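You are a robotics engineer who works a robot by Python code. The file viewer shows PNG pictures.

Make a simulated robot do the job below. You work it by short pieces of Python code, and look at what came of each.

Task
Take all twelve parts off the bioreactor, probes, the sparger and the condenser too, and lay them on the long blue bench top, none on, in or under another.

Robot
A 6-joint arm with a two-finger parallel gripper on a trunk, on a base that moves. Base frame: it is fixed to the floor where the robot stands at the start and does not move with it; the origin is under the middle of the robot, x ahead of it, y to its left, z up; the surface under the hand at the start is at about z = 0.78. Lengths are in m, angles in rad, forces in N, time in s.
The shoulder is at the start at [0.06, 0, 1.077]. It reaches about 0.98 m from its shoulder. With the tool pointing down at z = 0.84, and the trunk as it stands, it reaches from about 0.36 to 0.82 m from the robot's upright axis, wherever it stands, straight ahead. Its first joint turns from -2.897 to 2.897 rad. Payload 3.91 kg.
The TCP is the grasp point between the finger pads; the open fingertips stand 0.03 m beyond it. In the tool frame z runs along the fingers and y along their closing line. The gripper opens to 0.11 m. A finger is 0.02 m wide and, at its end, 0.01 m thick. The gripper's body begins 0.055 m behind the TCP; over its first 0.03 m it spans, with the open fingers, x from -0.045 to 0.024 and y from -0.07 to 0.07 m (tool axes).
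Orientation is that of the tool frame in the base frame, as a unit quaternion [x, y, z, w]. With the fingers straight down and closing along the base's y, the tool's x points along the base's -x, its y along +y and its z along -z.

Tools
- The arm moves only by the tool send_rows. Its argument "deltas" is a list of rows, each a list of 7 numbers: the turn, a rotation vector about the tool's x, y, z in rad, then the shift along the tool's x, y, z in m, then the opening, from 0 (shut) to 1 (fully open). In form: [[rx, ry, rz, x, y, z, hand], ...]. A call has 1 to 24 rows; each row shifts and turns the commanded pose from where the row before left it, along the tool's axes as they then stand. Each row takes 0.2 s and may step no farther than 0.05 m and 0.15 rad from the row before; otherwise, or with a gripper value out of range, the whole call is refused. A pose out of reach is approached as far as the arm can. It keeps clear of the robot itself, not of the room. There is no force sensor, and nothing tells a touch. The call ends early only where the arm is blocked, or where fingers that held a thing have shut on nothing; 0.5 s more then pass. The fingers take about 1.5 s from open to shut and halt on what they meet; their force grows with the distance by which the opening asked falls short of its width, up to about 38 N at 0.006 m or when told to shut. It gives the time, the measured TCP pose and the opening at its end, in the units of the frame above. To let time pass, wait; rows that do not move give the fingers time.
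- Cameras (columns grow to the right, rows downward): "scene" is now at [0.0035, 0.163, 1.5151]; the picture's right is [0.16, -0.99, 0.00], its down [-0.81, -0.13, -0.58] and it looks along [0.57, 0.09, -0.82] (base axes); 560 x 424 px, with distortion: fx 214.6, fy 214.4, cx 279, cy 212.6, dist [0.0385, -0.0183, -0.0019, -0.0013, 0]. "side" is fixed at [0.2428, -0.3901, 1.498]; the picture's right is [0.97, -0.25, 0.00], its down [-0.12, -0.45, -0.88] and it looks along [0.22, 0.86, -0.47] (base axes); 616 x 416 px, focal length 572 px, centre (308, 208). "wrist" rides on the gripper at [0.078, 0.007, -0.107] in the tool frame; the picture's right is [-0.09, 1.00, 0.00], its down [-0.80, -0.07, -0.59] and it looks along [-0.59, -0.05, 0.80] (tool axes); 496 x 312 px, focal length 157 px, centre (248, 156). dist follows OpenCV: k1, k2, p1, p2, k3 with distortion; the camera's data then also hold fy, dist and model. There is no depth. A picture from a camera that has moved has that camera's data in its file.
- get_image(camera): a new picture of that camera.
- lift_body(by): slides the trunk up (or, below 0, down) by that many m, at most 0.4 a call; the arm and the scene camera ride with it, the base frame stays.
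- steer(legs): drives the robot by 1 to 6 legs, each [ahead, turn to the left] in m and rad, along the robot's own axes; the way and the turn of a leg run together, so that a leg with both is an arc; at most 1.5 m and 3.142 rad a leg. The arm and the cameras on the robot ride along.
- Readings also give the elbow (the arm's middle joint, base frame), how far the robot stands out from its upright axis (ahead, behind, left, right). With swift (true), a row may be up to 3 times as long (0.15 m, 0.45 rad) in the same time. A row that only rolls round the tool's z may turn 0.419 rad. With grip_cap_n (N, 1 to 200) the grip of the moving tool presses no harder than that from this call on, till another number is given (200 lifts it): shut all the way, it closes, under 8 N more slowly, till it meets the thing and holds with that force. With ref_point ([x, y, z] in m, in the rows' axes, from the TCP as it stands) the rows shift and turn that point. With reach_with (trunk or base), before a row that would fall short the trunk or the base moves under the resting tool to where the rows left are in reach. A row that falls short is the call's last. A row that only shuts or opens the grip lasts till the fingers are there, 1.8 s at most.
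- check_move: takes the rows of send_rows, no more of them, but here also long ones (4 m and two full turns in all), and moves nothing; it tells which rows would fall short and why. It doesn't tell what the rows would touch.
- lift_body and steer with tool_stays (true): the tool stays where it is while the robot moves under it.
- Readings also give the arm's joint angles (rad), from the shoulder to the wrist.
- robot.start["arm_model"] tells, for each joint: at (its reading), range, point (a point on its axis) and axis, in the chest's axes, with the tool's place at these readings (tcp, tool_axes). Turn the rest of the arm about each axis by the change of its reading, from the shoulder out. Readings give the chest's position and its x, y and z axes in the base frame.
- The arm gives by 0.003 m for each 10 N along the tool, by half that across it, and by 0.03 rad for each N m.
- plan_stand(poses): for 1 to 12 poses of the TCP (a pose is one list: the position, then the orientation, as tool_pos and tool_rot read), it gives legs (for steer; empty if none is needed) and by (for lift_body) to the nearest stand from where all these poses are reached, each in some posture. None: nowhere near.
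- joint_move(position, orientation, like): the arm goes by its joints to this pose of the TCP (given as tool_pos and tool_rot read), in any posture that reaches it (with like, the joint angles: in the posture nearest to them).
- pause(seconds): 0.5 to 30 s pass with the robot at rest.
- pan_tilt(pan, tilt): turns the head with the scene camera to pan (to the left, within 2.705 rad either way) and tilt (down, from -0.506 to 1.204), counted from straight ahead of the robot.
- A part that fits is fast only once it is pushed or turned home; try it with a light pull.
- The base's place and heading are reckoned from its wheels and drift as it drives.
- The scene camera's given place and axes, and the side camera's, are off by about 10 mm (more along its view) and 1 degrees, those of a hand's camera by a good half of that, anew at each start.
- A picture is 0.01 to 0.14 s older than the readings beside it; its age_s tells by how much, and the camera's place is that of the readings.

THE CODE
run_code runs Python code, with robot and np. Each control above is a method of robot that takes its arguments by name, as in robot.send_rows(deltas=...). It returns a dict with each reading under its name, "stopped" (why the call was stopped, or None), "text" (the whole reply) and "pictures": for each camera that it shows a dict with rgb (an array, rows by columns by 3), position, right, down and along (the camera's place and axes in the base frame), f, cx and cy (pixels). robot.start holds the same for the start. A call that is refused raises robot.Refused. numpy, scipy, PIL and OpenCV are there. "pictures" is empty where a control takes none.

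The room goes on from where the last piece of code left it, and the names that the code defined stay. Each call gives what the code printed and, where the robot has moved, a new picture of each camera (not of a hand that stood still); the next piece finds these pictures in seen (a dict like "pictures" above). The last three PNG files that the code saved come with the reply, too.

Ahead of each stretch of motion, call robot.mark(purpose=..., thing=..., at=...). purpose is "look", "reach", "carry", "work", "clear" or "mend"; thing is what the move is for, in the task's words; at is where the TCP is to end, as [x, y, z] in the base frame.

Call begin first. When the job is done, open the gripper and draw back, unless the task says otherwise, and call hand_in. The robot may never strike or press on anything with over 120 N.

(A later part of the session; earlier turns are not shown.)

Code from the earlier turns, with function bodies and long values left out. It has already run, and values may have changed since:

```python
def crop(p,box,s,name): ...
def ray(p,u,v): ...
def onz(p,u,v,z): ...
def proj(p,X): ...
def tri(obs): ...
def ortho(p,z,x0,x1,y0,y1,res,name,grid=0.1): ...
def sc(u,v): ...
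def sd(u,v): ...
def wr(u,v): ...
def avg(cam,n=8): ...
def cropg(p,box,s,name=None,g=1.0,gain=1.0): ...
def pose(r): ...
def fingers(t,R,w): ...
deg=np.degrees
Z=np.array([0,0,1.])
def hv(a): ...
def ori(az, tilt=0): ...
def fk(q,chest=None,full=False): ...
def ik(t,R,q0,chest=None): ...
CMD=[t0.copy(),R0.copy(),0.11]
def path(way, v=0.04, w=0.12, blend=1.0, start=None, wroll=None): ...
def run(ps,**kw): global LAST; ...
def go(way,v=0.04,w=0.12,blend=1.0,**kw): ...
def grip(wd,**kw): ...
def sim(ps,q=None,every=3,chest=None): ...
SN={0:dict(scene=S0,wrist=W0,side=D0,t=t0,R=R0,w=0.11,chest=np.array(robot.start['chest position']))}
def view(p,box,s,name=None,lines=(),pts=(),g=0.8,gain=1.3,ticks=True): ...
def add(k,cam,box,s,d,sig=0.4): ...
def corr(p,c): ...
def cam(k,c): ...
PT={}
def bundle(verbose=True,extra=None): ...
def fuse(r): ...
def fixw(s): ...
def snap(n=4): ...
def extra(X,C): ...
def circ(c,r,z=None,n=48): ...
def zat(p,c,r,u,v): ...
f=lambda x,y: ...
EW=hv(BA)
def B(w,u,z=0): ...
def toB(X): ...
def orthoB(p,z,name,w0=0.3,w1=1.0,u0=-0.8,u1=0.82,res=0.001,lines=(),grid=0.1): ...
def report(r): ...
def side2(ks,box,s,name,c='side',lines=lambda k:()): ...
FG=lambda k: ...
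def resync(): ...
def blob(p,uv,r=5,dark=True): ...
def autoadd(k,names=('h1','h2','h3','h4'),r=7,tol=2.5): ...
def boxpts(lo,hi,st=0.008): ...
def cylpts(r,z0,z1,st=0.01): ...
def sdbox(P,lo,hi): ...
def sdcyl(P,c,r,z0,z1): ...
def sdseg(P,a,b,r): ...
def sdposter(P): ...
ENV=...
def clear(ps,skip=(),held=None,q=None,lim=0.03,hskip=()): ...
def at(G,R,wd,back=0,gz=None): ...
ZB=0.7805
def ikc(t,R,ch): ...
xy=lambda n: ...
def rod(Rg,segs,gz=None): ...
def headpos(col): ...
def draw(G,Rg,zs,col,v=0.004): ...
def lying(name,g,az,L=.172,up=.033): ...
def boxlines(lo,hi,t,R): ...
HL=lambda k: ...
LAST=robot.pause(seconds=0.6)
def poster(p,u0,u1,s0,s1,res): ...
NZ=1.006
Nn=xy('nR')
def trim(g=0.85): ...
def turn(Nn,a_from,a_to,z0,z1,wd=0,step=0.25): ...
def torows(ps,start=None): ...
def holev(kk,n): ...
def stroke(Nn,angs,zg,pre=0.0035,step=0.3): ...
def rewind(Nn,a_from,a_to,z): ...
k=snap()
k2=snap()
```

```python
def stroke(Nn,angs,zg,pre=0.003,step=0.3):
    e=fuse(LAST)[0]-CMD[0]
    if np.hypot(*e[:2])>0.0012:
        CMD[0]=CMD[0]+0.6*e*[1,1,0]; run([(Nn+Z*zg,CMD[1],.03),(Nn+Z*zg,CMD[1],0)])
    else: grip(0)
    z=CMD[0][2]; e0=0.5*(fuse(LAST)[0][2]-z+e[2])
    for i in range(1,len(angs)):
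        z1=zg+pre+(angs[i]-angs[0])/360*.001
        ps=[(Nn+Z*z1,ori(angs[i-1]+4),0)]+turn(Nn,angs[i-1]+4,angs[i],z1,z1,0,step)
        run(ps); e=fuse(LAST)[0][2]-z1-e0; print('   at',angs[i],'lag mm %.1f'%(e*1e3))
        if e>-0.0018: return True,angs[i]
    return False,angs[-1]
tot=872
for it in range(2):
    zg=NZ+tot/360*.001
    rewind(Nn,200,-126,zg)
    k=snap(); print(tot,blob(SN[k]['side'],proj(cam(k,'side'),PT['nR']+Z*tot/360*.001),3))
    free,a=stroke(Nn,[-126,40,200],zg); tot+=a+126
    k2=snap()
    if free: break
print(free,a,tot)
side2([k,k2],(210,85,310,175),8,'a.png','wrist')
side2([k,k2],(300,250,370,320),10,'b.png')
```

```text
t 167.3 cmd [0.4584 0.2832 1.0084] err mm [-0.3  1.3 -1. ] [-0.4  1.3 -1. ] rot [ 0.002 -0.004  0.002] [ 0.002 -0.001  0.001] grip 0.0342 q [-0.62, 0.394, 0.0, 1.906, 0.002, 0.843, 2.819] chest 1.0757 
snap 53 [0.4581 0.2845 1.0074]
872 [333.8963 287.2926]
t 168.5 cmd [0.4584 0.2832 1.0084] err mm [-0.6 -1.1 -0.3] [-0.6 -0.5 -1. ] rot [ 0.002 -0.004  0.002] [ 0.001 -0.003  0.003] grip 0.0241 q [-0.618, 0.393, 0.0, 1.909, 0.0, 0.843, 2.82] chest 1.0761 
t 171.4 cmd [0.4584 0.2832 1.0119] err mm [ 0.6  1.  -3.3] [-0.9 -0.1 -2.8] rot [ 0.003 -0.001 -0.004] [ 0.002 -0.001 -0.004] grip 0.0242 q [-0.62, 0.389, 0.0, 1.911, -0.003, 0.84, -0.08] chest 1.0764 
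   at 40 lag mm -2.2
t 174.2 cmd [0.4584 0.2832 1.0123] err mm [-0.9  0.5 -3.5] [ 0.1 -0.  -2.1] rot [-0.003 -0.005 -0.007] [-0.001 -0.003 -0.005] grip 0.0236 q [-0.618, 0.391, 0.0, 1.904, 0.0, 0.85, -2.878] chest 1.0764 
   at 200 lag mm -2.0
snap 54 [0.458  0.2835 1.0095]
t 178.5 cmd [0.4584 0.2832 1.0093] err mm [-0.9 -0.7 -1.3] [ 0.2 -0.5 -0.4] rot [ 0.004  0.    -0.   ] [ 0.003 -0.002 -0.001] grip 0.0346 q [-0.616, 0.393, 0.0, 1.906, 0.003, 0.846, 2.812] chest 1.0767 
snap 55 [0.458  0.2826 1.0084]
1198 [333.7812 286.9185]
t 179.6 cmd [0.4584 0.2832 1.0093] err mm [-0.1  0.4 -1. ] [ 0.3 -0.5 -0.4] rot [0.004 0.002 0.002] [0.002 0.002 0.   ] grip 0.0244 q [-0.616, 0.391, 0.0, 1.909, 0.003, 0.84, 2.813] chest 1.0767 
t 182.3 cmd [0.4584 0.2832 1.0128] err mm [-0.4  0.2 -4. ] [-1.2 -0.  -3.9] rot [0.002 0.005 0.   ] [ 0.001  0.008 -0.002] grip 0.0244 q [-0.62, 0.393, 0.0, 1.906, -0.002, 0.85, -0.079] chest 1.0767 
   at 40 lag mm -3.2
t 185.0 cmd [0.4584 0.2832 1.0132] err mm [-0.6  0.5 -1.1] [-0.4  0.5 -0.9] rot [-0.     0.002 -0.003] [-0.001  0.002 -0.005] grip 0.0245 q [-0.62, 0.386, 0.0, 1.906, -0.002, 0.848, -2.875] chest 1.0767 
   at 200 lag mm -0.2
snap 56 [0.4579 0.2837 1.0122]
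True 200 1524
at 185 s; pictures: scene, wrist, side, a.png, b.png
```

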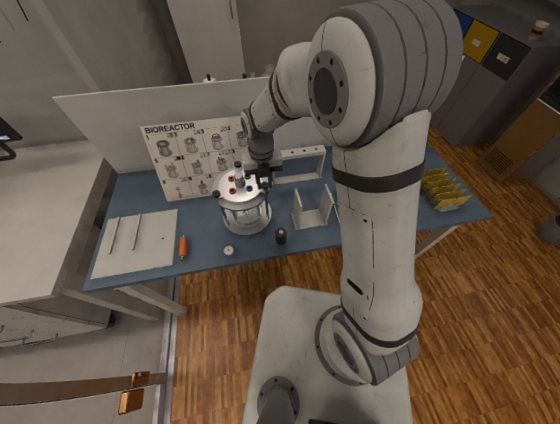

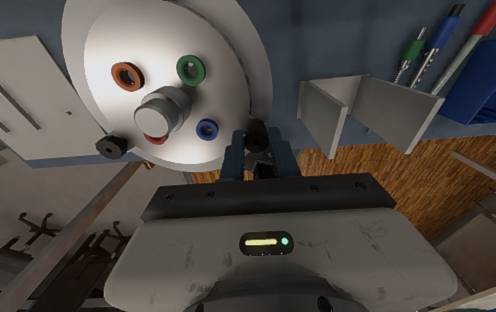

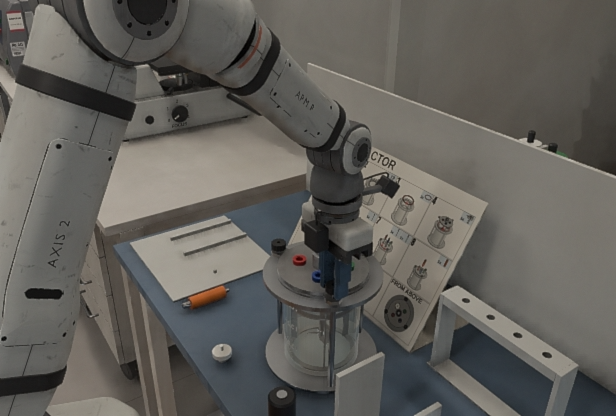

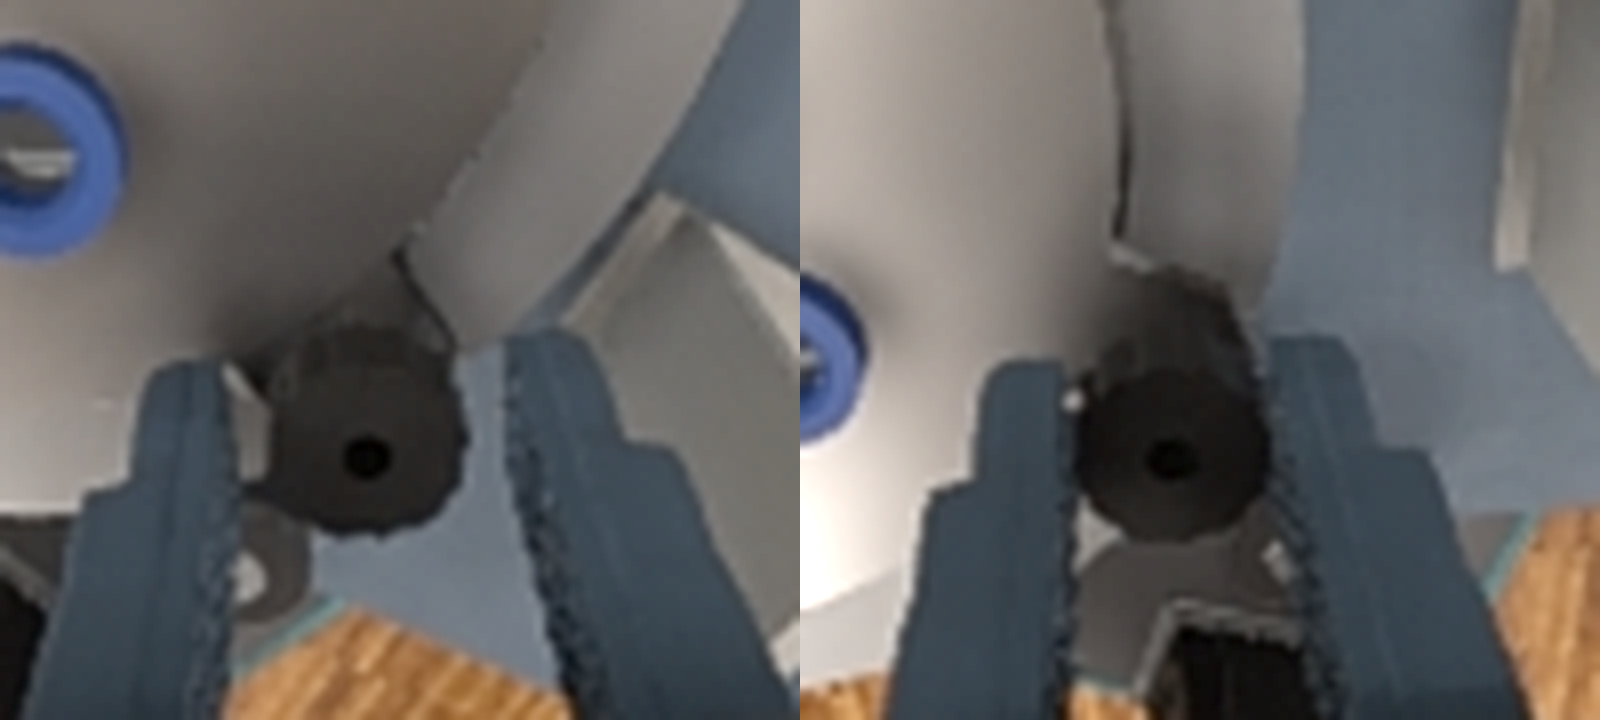

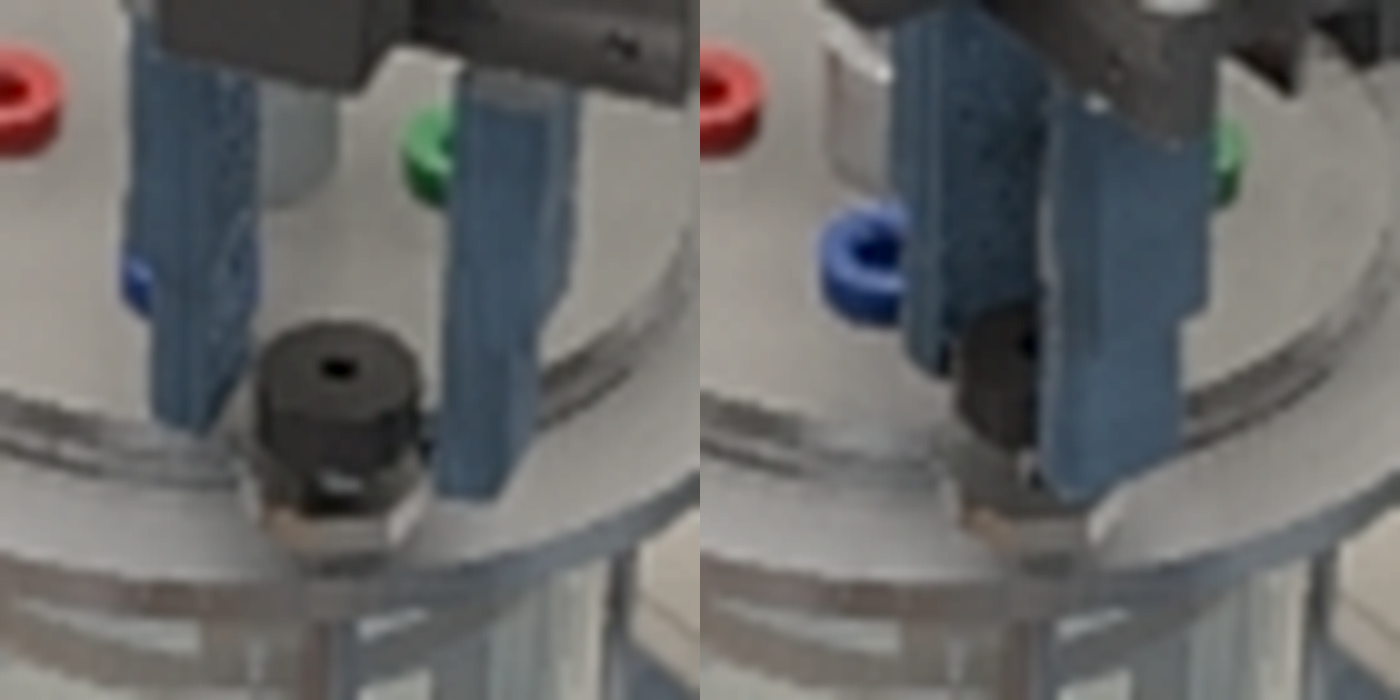

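```python
go([(Nn+Z*1.026,ori(200),0)],v=0.004,blend=0.5)
k=snap()
side2([k2,k],(210,85,310,175),8,'a.png','wrist')
side2([k2,k],(300,250,370,320),10,'b.png')
del ENV['nR']
PN1=B(.405,.165); offN=0.0333
def nutcarry(Nn,a,PN,al,via):
    ps=path([(Nn*.8+via*.2+Z*1.05,ori(a+(al-a)*.3),0),(via+Z*1.04,ori(a+(al-a)*.75),0),(PN-EW*.012+Z*.95,ori(al),0),(PN-EW*.012+Z*.86,ori(al),0),(PN+Z*(ZB+offN+.012),ori(al),0)],w=0.148)
    return ps+path([(PN+Z*(ZB+offN-.001),ori(al),0)],v=0.005,blend=0.5,start=ps[-1])
ps=nutcarry(Nn,200,PN1,20,B(.41,.155)); print(len(ps)); sim(ps,every=5); clear(ps)
```

```text
t 186.3 cmd [0.4584 0.2832 1.026 ] err mm [ 1.3 -0.4  0.3] [ 0.6 -0.   0.5] rot [ 0.     0.    -0.001] [-0.001  0.002  0.001] grip 0.0245 q [-0.618, 0.367, 0.0, 1.89, -0.002, 0.883, -2.871] chest 1.0767 
snap 57 [0.4593 0.283  1.0264]
31
0 [0.457 0.283 1.027] [-0.62  0.36  0.    1.9   0.    0.88 -2.83] dq 0.04 
5 [0.439 0.284 1.044] [-0.64  0.31  0.    1.92  0.    0.91 -2.13] dq 0.15 
10 [0.397 0.285 1.046] [-0.7   0.24  0.    2.02  0.    0.88 -1.35] dq 0.16 
15 [0.345 0.286 1.041] [-0.79  0.16  0.    2.14  0.    0.84 -0.54] dq 0.16 
20 [0.319 0.289 0.979] [-0.84  0.24  0.    2.25  0.    0.65  0.24] dq 0.15 
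25 [0.321 0.293 0.835] [-0.84  0.6   0.    2.27  0.    0.27  0.5 ] dq 0.08 
30 [0.324 0.294 0.813] [-0.84  0.66  0.    2.26  0.    0.23  0.49] dq 0.01 
clearances: fing-bench 2mm@30, body-motor 8mm@30, wrist-flange 16mm@29, body-flange 19mm@25, body-stand 20mm@29, wrist-stand 23mm@29, fing-plate 25mm@0, fore-flange 28mm@30, wrist-plate 30mm@30
at 186 s; pictures: scene, wrist, side, a.png, b.png
```

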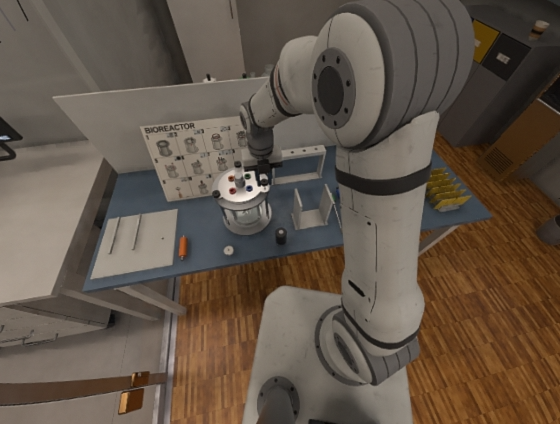

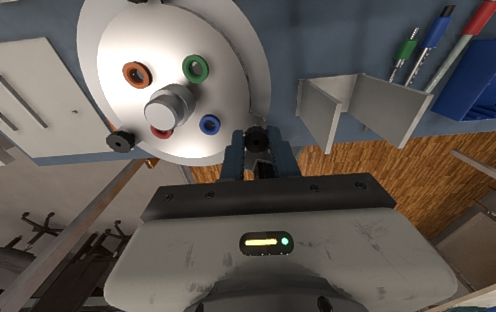

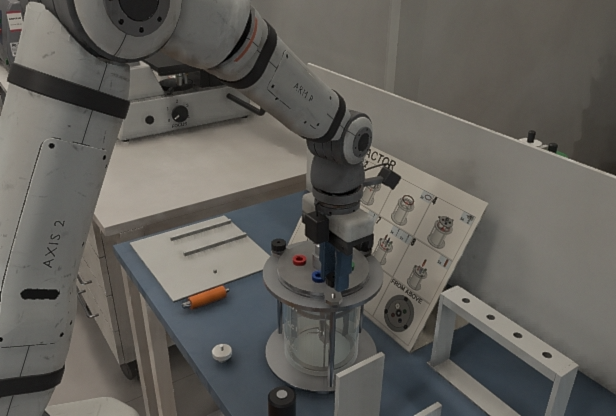

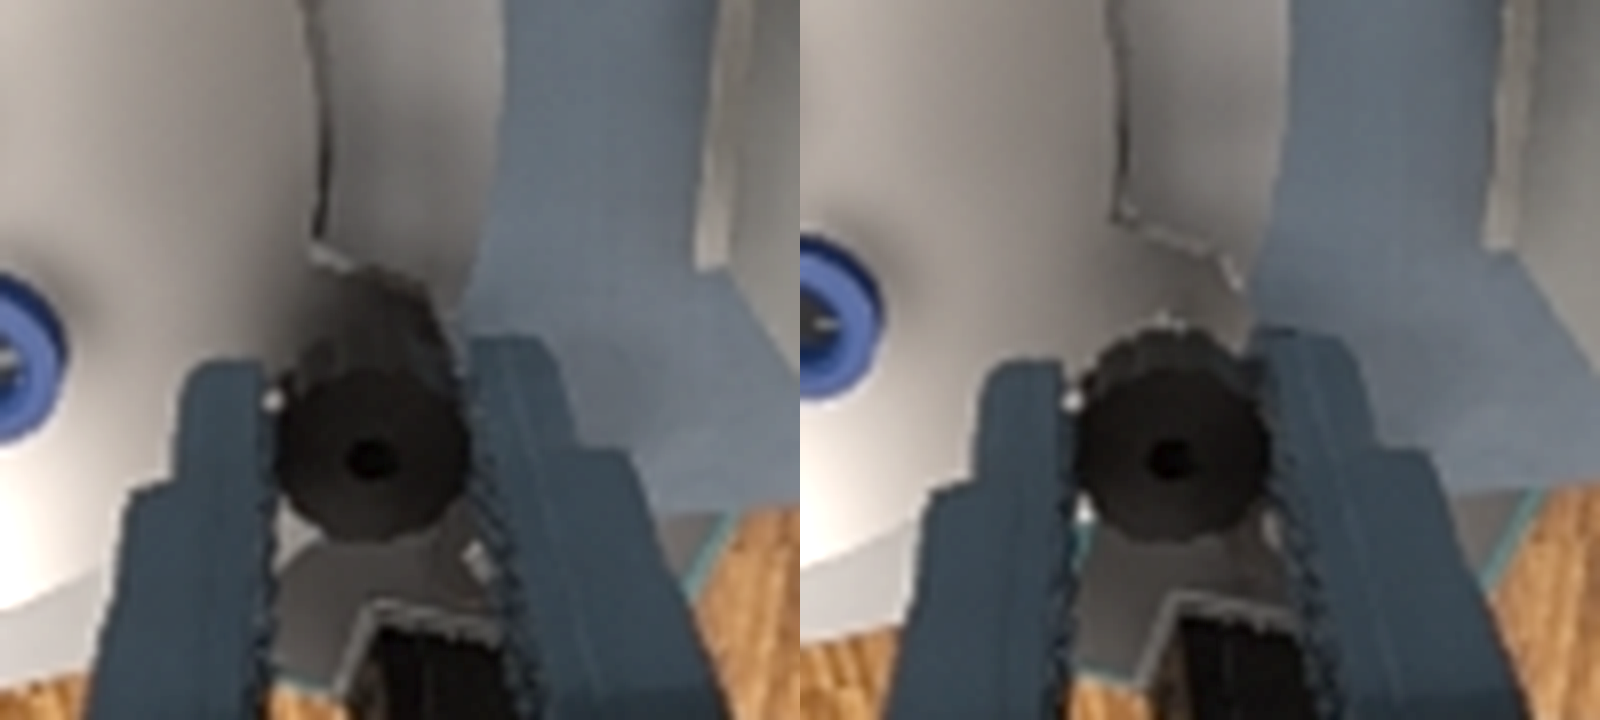

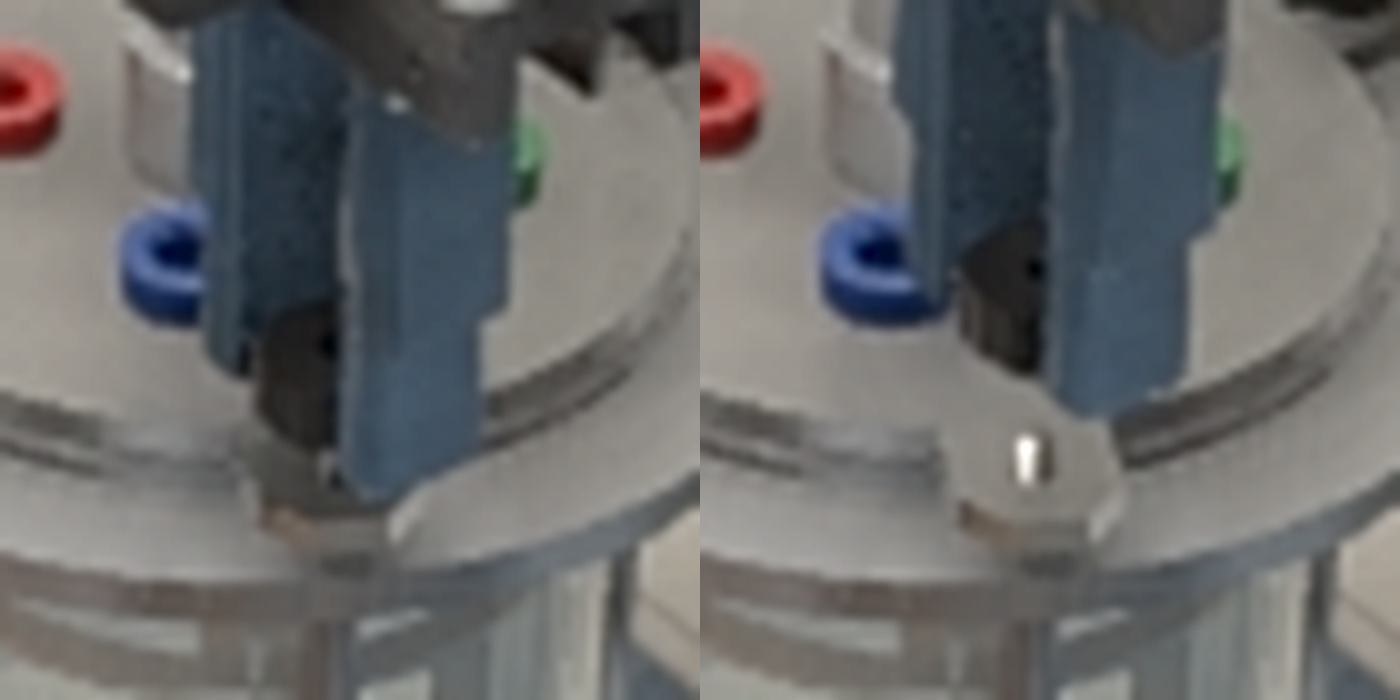

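```python
PN1=B(.403,.171)
ps=nutcarry(Nn,200,PN1,20,B(.41,.16)); clear(ps)
robot.mark(purpose='carry',thing='thumb nut',at=list(ps[-1][0]))
run(ps)
k=snap()
robot.mark(purpose='clear',thing='thumb nut',at=list(PN1+Z*.87))
grip(.036)
k2=snap()
side2([k,k2],(210,85,310,175),8,'a.png','wrist')
ENV['nut1']=lambda P:sdcyl(P,PN1,.0125,.78,.797)
def nutreach(PN,al,Nn,a):
    ps=path([(PN+Z*.845,ori(al),.036),(PN-EW*.012+Z*.88,ori(al),.036),(PN-EW*.012+Z*.95,ori(al),.036),(PN+Z*1.04,ori(al+(a-al)*.3),.036),(Nn*.85+PN*.15+Z*1.05,ori(al+(a-al)*.88),.036),(Nn+Z*1.03,ori(a),.036)],w=0.148)
    return ps
Nn=xy('nL'); aL=deg(np.arctan2(Nn[1],Nn[0]-.06)); print(aL)
ps=nutreach(PN1,20,Nn,-85); print(len(ps)); sim(ps,every=5); clear(ps)
clear(turn(Nn,-110,215,NZ,NZ,.036,.3))
```

```text
clearances: fing-bench 2mm@30, body-motor 14mm@30, wrist-flange 17mm@28, body-flange 21mm@25, body-stand 22mm@27, wrist-stand 24mm@28, fing-plate 25mm@0, fore-flange 29mm@30
t 191.6 cmd [0.3084 0.295  0.9018] err mm [ 0.4  0.6 -1.1] [ 0.7  0.8 -0.6] rot [-0.003  0.004 -0.005] [-0.001  0.004 -0.005] grip 0.0245 q [-0.869, 0.422, 0.0, 2.288, 0.007, 0.435, 0.508] chest 1.0768 
t 193.2 cmd [0.3197 0.2991 0.8128] err mm [0.6 0.7 2.2] [-0.1  0.3  1.5] rot [-0.003  0.004 -0.005] [-0.001  0.004 -0.005] grip 0.0245 q [-0.855, 0.658, 0.0, 2.25, 0.012, 0.237, 0.489] chest 1.0769 
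snap 58 [0.3199 0.2996 0.8146]
t 194.2 cmd [0.3197 0.2991 0.8128] err mm [0. 1. 0.] [-0.4  1.  -0.5] rot [-0.     0.002 -0.005] [-0.     0.004 -0.008] grip 0.0355 q [-0.857, 0.663, 0.0, 2.248, 0.01, 0.234, 0.49] chest 1.0767 
snap 59 [0.3195 0.3001 0.8126]
51.533428353630185
18
0 [0.32  0.299 0.823] [-0.86  0.63  0.    2.26  0.    0.25  0.51] dq 0.03 
5 [0.313 0.297 0.986] [-0.87  0.23  0.    2.24  0.    0.67  0.73] dq 0.13 
10 [0.347 0.342 1.044] [-0.87  0.25  0.    2.01 -0.    0.88  1.48] dq 0.15 
15 [0.395 0.419 1.042] [-0.9   0.45  0.    1.71 -0.    0.98  2.23] dq 0.15 
17 [0.404 0.433 1.03 ] [-0.9   0.5   0.    1.67  0.    0.98  2.38] dq 0.04 
clearances: fing-nut1 6mm@0, fing-bench 12mm@0, fing-nL 13mm@17, wrist-flange 17mm@0, body-motor 18mm@0, body-flange 19mm@1, body-stand 22mm@0, wrist-stand 24mm@0, fing-plate 28mm@17
clearances: fing-plate 4mm@0, fing-nL 6mm@1, fing-flange 14mm@0, fing-stand 16mm@0
at 194 s; pictures: scene, wrist, side, a.png
```

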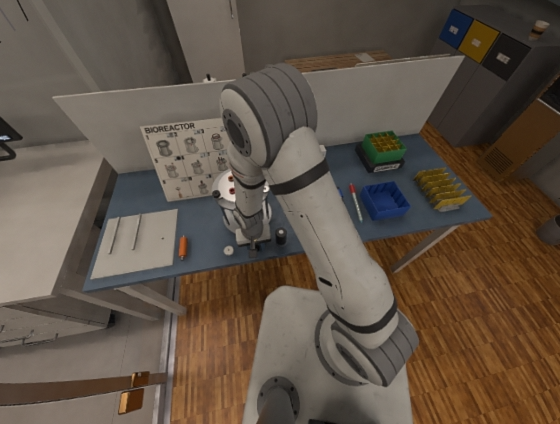

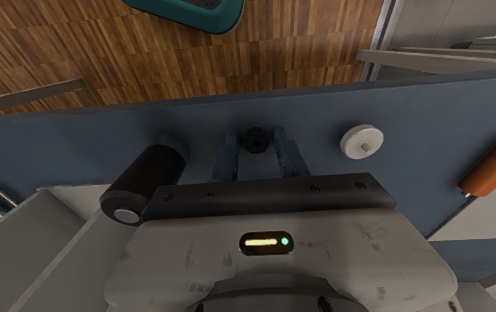

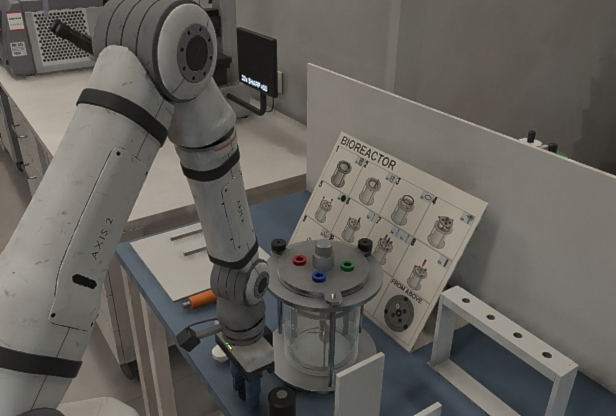

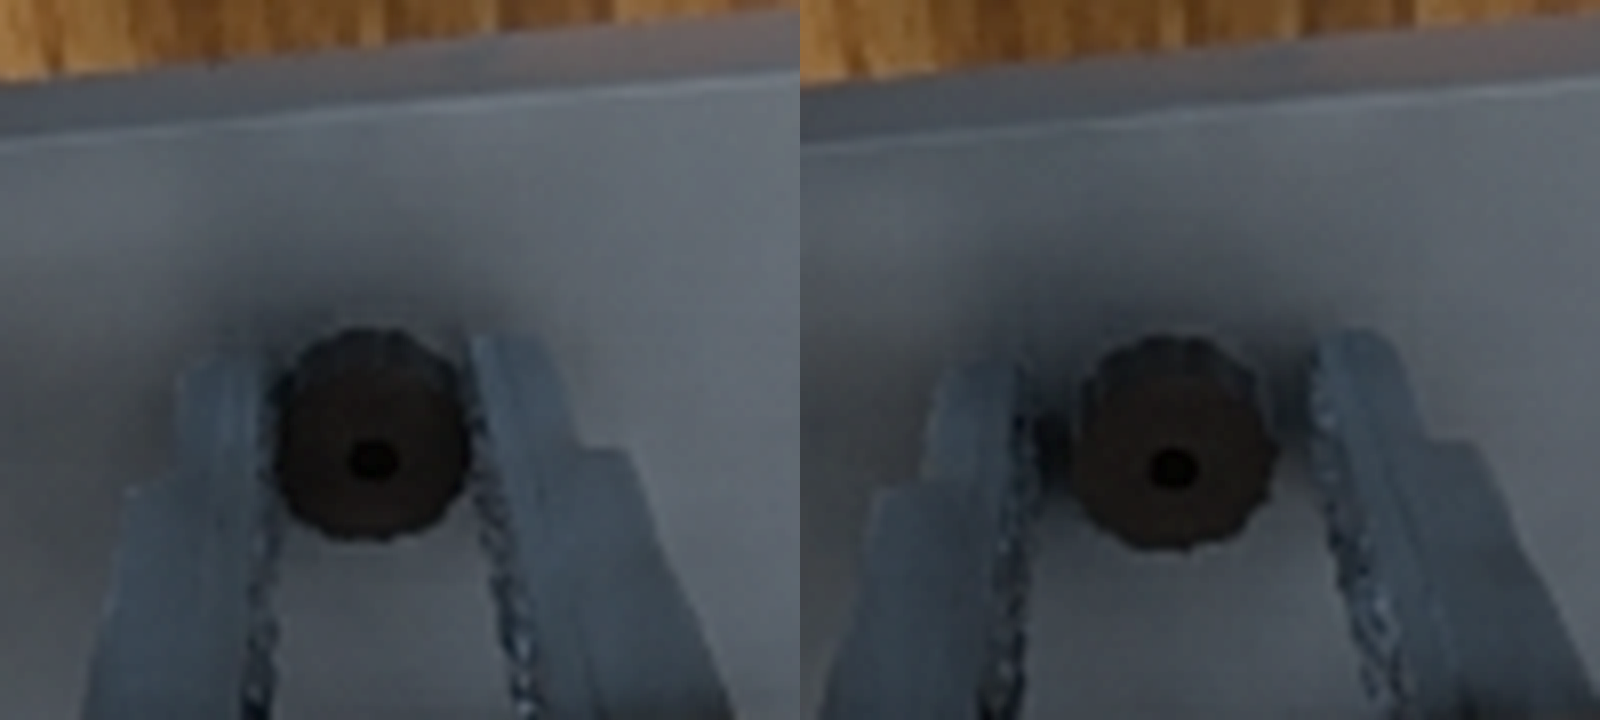

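```python
aS,aE=-111,215
ps=nutreach(PN1,20,Nn,aS); clear(ps)
robot.mark(purpose='reach',thing='thumb nut',at=list(Nn+Z*NZ))
run(ps); trim(0.7)
go([(Nn+Z*(NZ+.0005),ori(aS),.036)],v=0.012,blend=0.5)
k=snap()
view(cam(k,'wrist'),(210,85,310,175),8,'c.png',FG(k)+[circ(PT['nL'],.0125)])
b=blob(SN[k]['wrist'],proj(cam(k,'wrist'),PT['nL']),5); X=onz(cam(k,'wrist'),*b,PT['nL'][2]); print('nut in tool',SN[k]['R'].T@(X-SN[k]['t']))
assert np.linalg.norm((X-SN[k]['t'])[:2])<0.003
def unscrew(Nn,aS,aE,n):
    tot=0
    robot.mark(purpose='work',thing='thumb nut',at=list(Nn+Z*(NZ+.02)))
    for it in range(5):
        zg=NZ+.0005+tot/360*.001
        if it: rewind(Nn,aE,aS,zg)
        angs=[aS,aE] if it<4 else [aS,aS+160,aS+235,aE]
        free,a=stroke(Nn,angs,zg,pre=0.0035,step=0.34); tot+=a-aS
        if free: break
    print(free,a,tot); return free,a,tot
free,a,tot=unscrew(Nn,aS,aE,'nL')
k2=snap()
side2([k,k2],(210,85,310,175),8,'a.png','wrist')
side2([k,k2],(245,200,315,270),10,'b.png')
```

```text
clearances: fing-nut1 6mm@0, fing-bench 12mm@0, fing-nL 13mm@20, wrist-flange 17mm@0, body-motor 18mm@0, body-flange 19mm@1, body-stand 22mm@0, wrist-stand 24mm@0, fing-plate 28mm@20
t 198.9 cmd [0.4038 0.4327 1.03  ] err mm [-0.9  0.8 -1.4] [-0.8  0.5  0.1] rot [ 0.002 -0.006 -0.004] [ 0.002 -0.005 -0.002] grip 0.0355 q [-0.901, 0.501, 0.0, 1.66, 0.0, 0.986, 2.836] chest 1.0767 
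t 199.9 cmd [0.4038 0.4327 1.0065] err mm [-1.7  0.2  0.9] [-1.7  0.2  1.9] rot [ 0.002 -0.006 -0.004] [ 0.001 -0.003 -0.003] grip 0.0355 q [-0.902, 0.525, 0.0, 1.686, 0.0, 0.934, 2.836] chest 1.0767 
snap 60 [0.4021 0.4329 1.0079]
nut in tool [0.0009 0.0012 0.0206]
t 200.9 cmd [0.4038 0.4327 1.0065] err mm [-0.7  0.3 -0.6] [-0.7  0.6 -0.2] rot [ 0.002 -0.006 -0.004] [ 0.002 -0.006 -0.004] grip 0.025 q [-0.901, 0.531, 0.0, 1.682, 0.0, 0.935, 2.834] chest 1.0767 
t 205.1 cmd [0.4038 0.4327 1.0109] err mm [ 0.2  0.6 -1.6] [ 0.1  0.6 -2.5] rot [ 0.    -0.008  0.002] [ 0.001 -0.006  0.   ] grip 0.025 q [-0.899, 0.529, 0.0, 1.679, 0.003, 0.939, -2.855] chest 1.0767 
   at 215 lag mm -2.6
t 209.4 cmd [0.4038 0.4327 1.0074] err mm [0.1 0.7 0.4] [ 1.6 -0.1  1.1] rot [ 0.006  0.002 -0.001] [ 0.005  0.002 -0.001] grip 0.0338 q [-0.895, 0.527, 0.0, 1.682, 0.007, 0.932, 2.827] chest 1.0767 
t 210.5 cmd [0.4038 0.4327 1.0074] err mm [ 1.1 -0.4  1.3] [ 0.2 -0.   1. ] rot [0.004 0.005 0.002] [0.005 0.003 0.001] grip 0.0248 q [-0.897, 0.525, 0.0, 1.686, 0.007, 0.929, 2.831] chest 1.0767 
t 214.6 cmd [0.4038 0.4327 1.0118] err mm [-0.7  0.9 -2.6] [ 0.1  0.5 -1.7] rot [-0.002 -0.007  0.003] [ 0.    -0.007  0.005] grip 0.0248 q [-0.899, 0.527, 0.0, 1.677, 0.003, 0.944, -2.85] chest 1.0767 
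   at 215 lag mm -3.1
t 218.9 cmd [0.4038 0.4327 1.0083] err mm [2.1 1.4 0.7] [1.7 0.6 1.2] rot [0.002 0.001 0.003] [0.001 0.001 0.003] grip 0.0339 q [-0.897, 0.527, 0.0, 1.679, 0.002, 0.935, 2.836] chest 1.0767 
t 219.9 cmd [0.4038 0.4327 1.0083] err mm [-0.4 -0.2  1.1] [-0.3  0.1  0.7] rot [ 0.003 -0.001 -0.001] [ 0.003 -0.    -0.003] grip 0.0239 q [-0.899, 0.525, 0.0, 1.684, 0.003, 0.934, 2.831] chest 1.0767 
t 224.1 cmd [0.4038 0.4327 1.0127] err mm [-0.2  0.5 -2.1] [-0.8  0.4 -2.1] rot [-0.001 -0.009  0.002] [-0.002 -0.006 -0.   ] grip 0.0233 q [-0.901, 0.525, 0.0, 1.679, 0.0, 0.944, -2.852] chest 1.0767 
   at 215 lag mm -3.0
t 228.3 cmd [0.4038 0.4327 1.0092] err mm [ 0.9 -1.8  0.8] [ 0.6 -0.9  1.3] rot [ 0.005 -0.004  0.003] [ 0.003 -0.004  0.003] grip 0.0346 q [-0.897, 0.524, 0.0, 1.681, 0.002, 0.941, 2.836] chest 1.0767 
t 229.4 cmd [0.4038 0.4327 1.0092] err mm [0.5 1.  0.1] [-0.8  1.   0.3] rot [ 0.005 -0.004 -0.001] [ 0.003 -0.005 -0.004] grip 0.0239 q [-0.901, 0.527, 0.0, 1.679, 0.002, 0.941, 2.833] chest 1.0767 
t 233.6 cmd [0.4038 0.4327 1.0136] err mm [-0.5  0.2 -1.9] [-0.2  0.2 -1.2] rot [ 0.001 -0.002 -0.003] [ 0.002  0.    -0.006] grip 0.023 q [-0.899, 0.52, 0.0, 1.682, 0.003, 0.939, -2.861] chest 1.0767 
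   at 215 lag mm -2.2
t 238.1 cmd [0.4038 0.4327 1.0101] err mm [-0.   0.6 -1.2] [0.3 0.5 0.1] rot [ 0.004  0.001 -0.001] [ 0.001  0.001 -0.001] grip 0.0344 q [-0.899, 0.524, 0.0, 1.682, 0.002, 0.935, 2.834] chest 1.0767 
t 239.2 cmd [0.4038 0.4327 1.0101] err mm [-0.3  0.8 -1.6] [-0.2  0.1 -0.6] rot [0.003 0.002 0.001] [ 0.002  0.    -0.   ] grip 0.0246 q [-0.899, 0.524, 0.0, 1.684, 0.003, 0.934, 2.834] chest 1.0767 
t 241.9 cmd [0.4038 0.4327 1.0141] err mm [-0.1 -0.7 -0.3] [0.4 0.3 0.1] rot [-0.006  0.004 -0.005] [-0.006  0.002 -0.003] grip 0.0243 q [-0.897, 0.52, 0.0, 1.677, 0.007, 0.946, 0.035] chest 1.0768 
   at 49 lag mm 0.7
True 49 1464
snap 61 [0.404  0.4325 1.014 ]
at 242 s; pictures: scene, wrist, side, c.png, a.png, b.png
```

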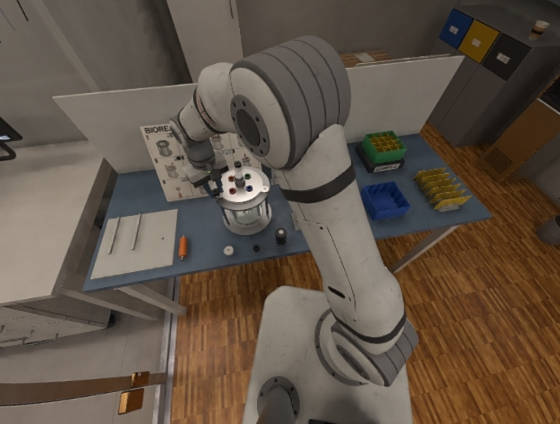

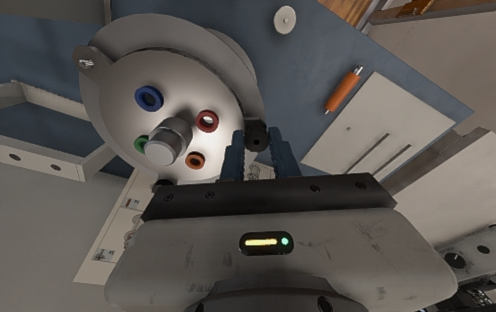

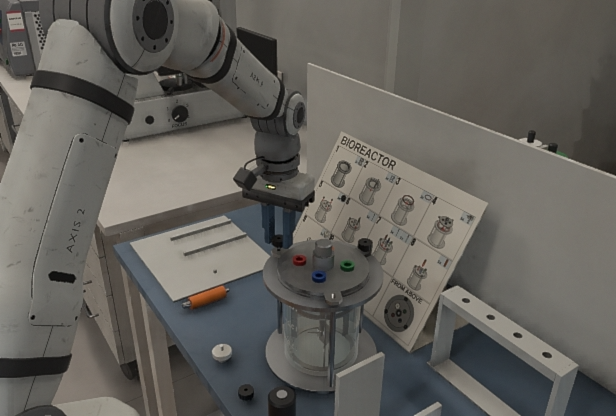

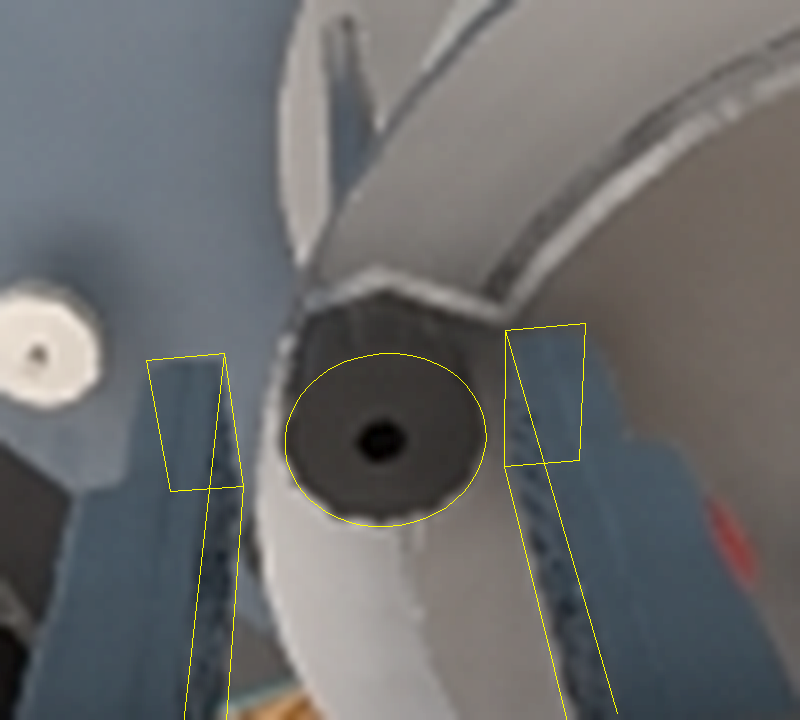

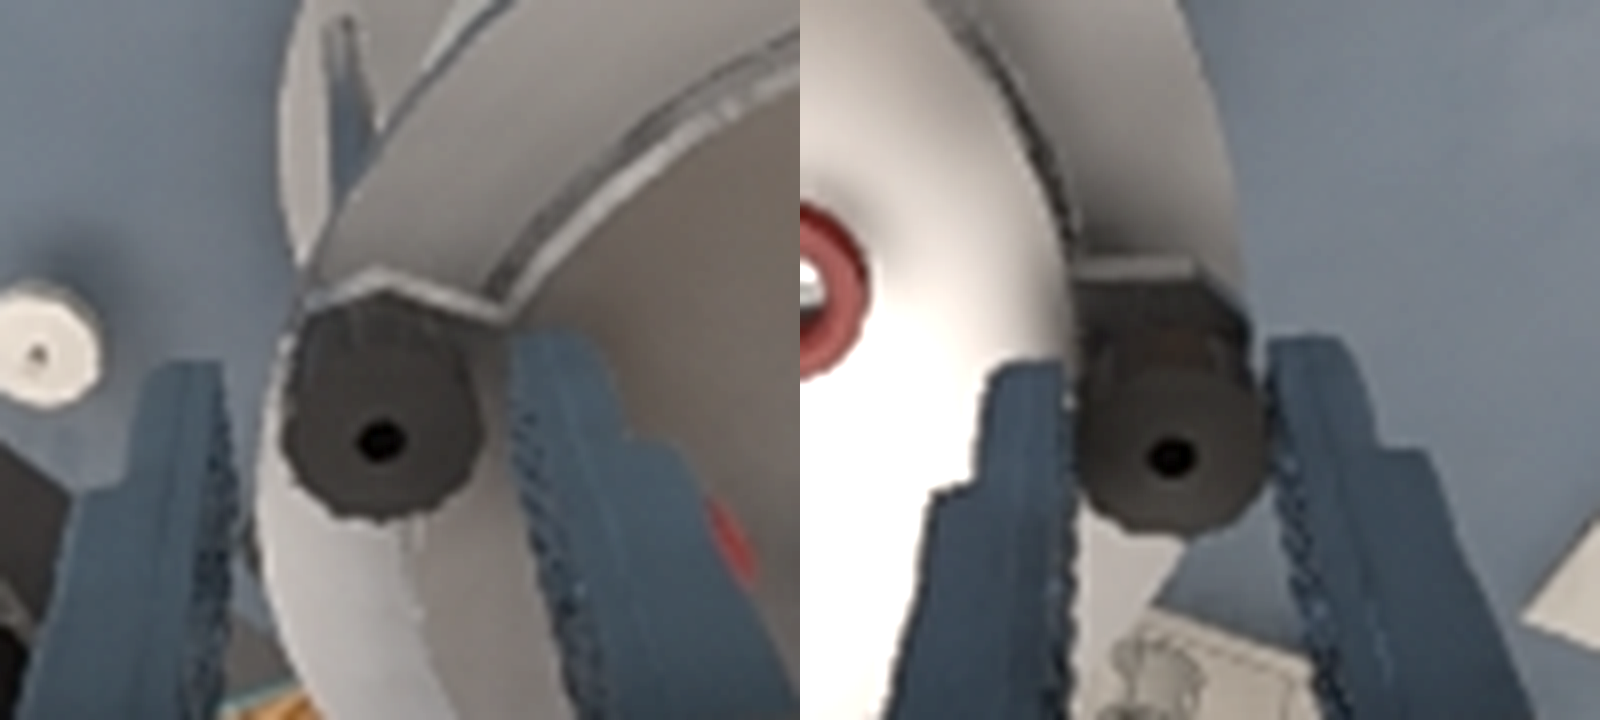

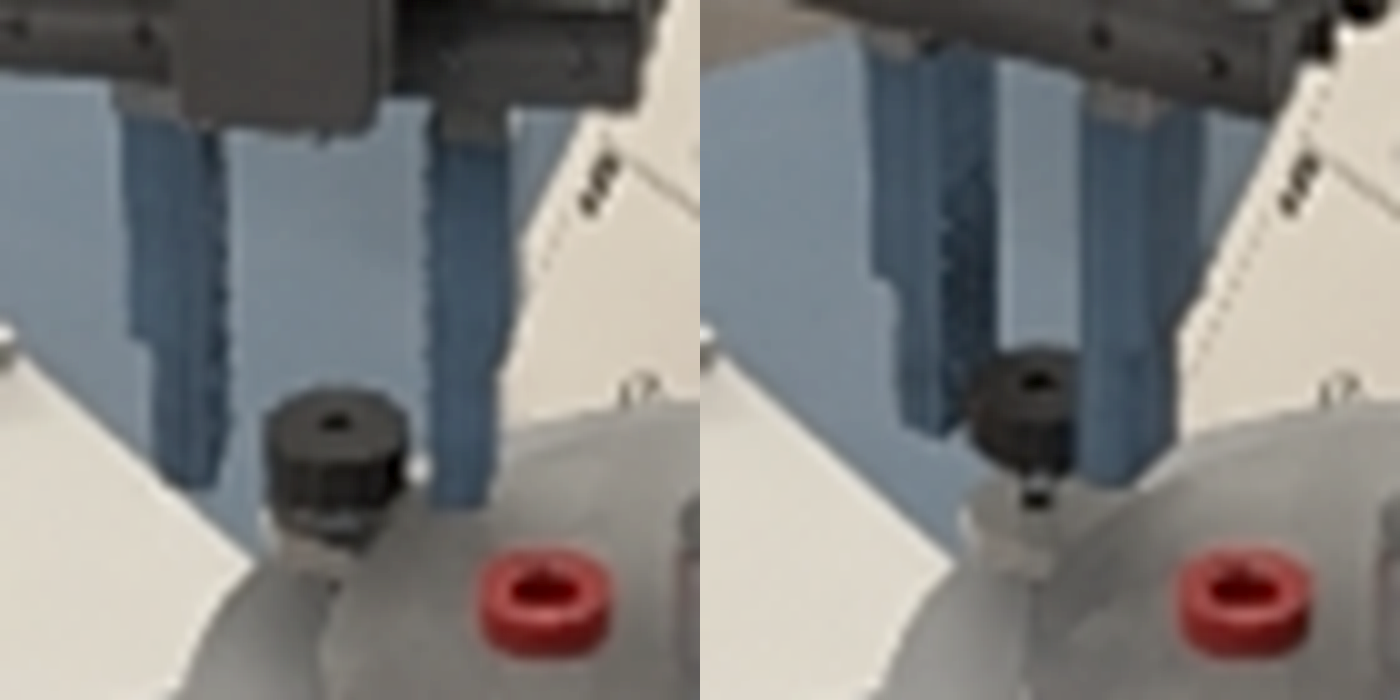

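```python
go([(Nn+Z*1.026,ori(a),0)],v=0.004,blend=0.5)
assert LAST['grip_width']>0.02 and abs(fuse(LAST)[0][2]-1.026)<0.0025
del ENV['nL']
PN2=B(.403,.219)
ps=nutcarry(Nn,a,PN2,18,B(.41,.225)); clear(ps)
robot.mark(purpose='carry',thing='thumb nut',at=list(ps[-1][0]))
run(ps)
k=snap()
robot.mark(purpose='clear',thing='thumb nut',at=list(PN2+Z*.87))
grip(.036)
k2=snap()
side2([k,k2],(190,85,330,175),6,'a.png','wrist')
ENV['nut2']=lambda P:sdcyl(P,PN2,.0125,.78,.797)
Nn=xy('nB'); aB=deg(np.arctan2(Nn[1],Nn[0]-.06)); print(aB)
aS,aE=-123,203
ps=nutreach(PN2,18,Nn,aS); print(len(ps)); sim(ps,every=5); clear(ps)
clear(turn(Nn,aS,aE,NZ,NZ,.036,.3))
```

```text
t 243.0 cmd [0.4038 0.4327 1.026 ] err mm [-2.2  1.1 -0.1] [-1.   0.3  0. ] rot [-0.005  0.002 -0.003] [-0.006  0.001 -0.003] grip 0.0243 q [-0.899, 0.503, 0.0, 1.669, 0.007, 0.97, 0.037] chest 1.0767 
clearances: fing-bench 2mm@15, fing-filter 10mm@15, fing-nut1 13mm@15, wrist-flange 19mm@14, body-flange 22mm@10, body-stand 23mm@14, wrist-stand 26mm@14, fing-plate 29mm@0
t 246.4 cmd [0.3032 0.3442 0.8128] err mm [0.1 0.1 2. ] [-0.1  0.8  2.5] rot [-0.004 -0.001 -0.009] [-0.003 -0.001 -0.007] grip 0.0243 q [-0.956, 0.679, 0.0, 2.176, 0.007, 0.284, 0.628] chest 1.0768 
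snap 62 [0.3032 0.3446 0.8151]
t 247.2 cmd [0.3032 0.3442 0.8128] err mm [-1.1 -0.6  0.1] [-1.6  0.1  0. ] rot [-0.002 -0.    -0.009] [-0.002  0.001 -0.009] grip 0.0364 q [-0.958, 0.684, 0.0, 2.178, 0.007, 0.279, 0.628] chest 1.0767 
snap 63 [0.3018 0.3439 0.8129]
39.38291298711624
23
0 [0.303 0.344 0.822] [-0.96  0.66  0.    2.18  0.    0.3   0.64] dq 0.02 
5 [0.295 0.341 0.974] [-0.97  0.3   0.    2.17  0.    0.66  0.85] dq 0.12 
10 [0.327 0.35  1.041] [-0.92  0.24  0.    2.03 -0.    0.87  1.51] dq 0.12 
15 [0.43  0.373 1.046] [-0.79  0.42  0.    1.75 -0.    0.98  2.09] dq 0.12 
20 [0.53  0.397 1.04 ] [-0.7   0.63  0.    1.4   0.    1.1   2.71] dq 0.13 
22 [0.548 0.401 1.03 ] [-0.69  0.68  0.    1.34  0.    1.12  2.83] dq 0.03 
clearances: fing-hub 2mm@15, fing-filter 2mm@0, fing-nut2 6mm@0, fing-nut1 7mm@0, fing-bench 12mm@0, fing-nB 13mm@22, wrist-flange 19mm@0, body-flange 20mm@1, body-stand 23mm@0, wrist-stand 26mm@0, fing-plate 28mm@22
clearances: fing-plate 4mm@0, fing-nB 6mm@13, fing-flange 14mm@0, fing-stand 16mm@0
at 247 s; pictures: scene, wrist, side, a.png
```

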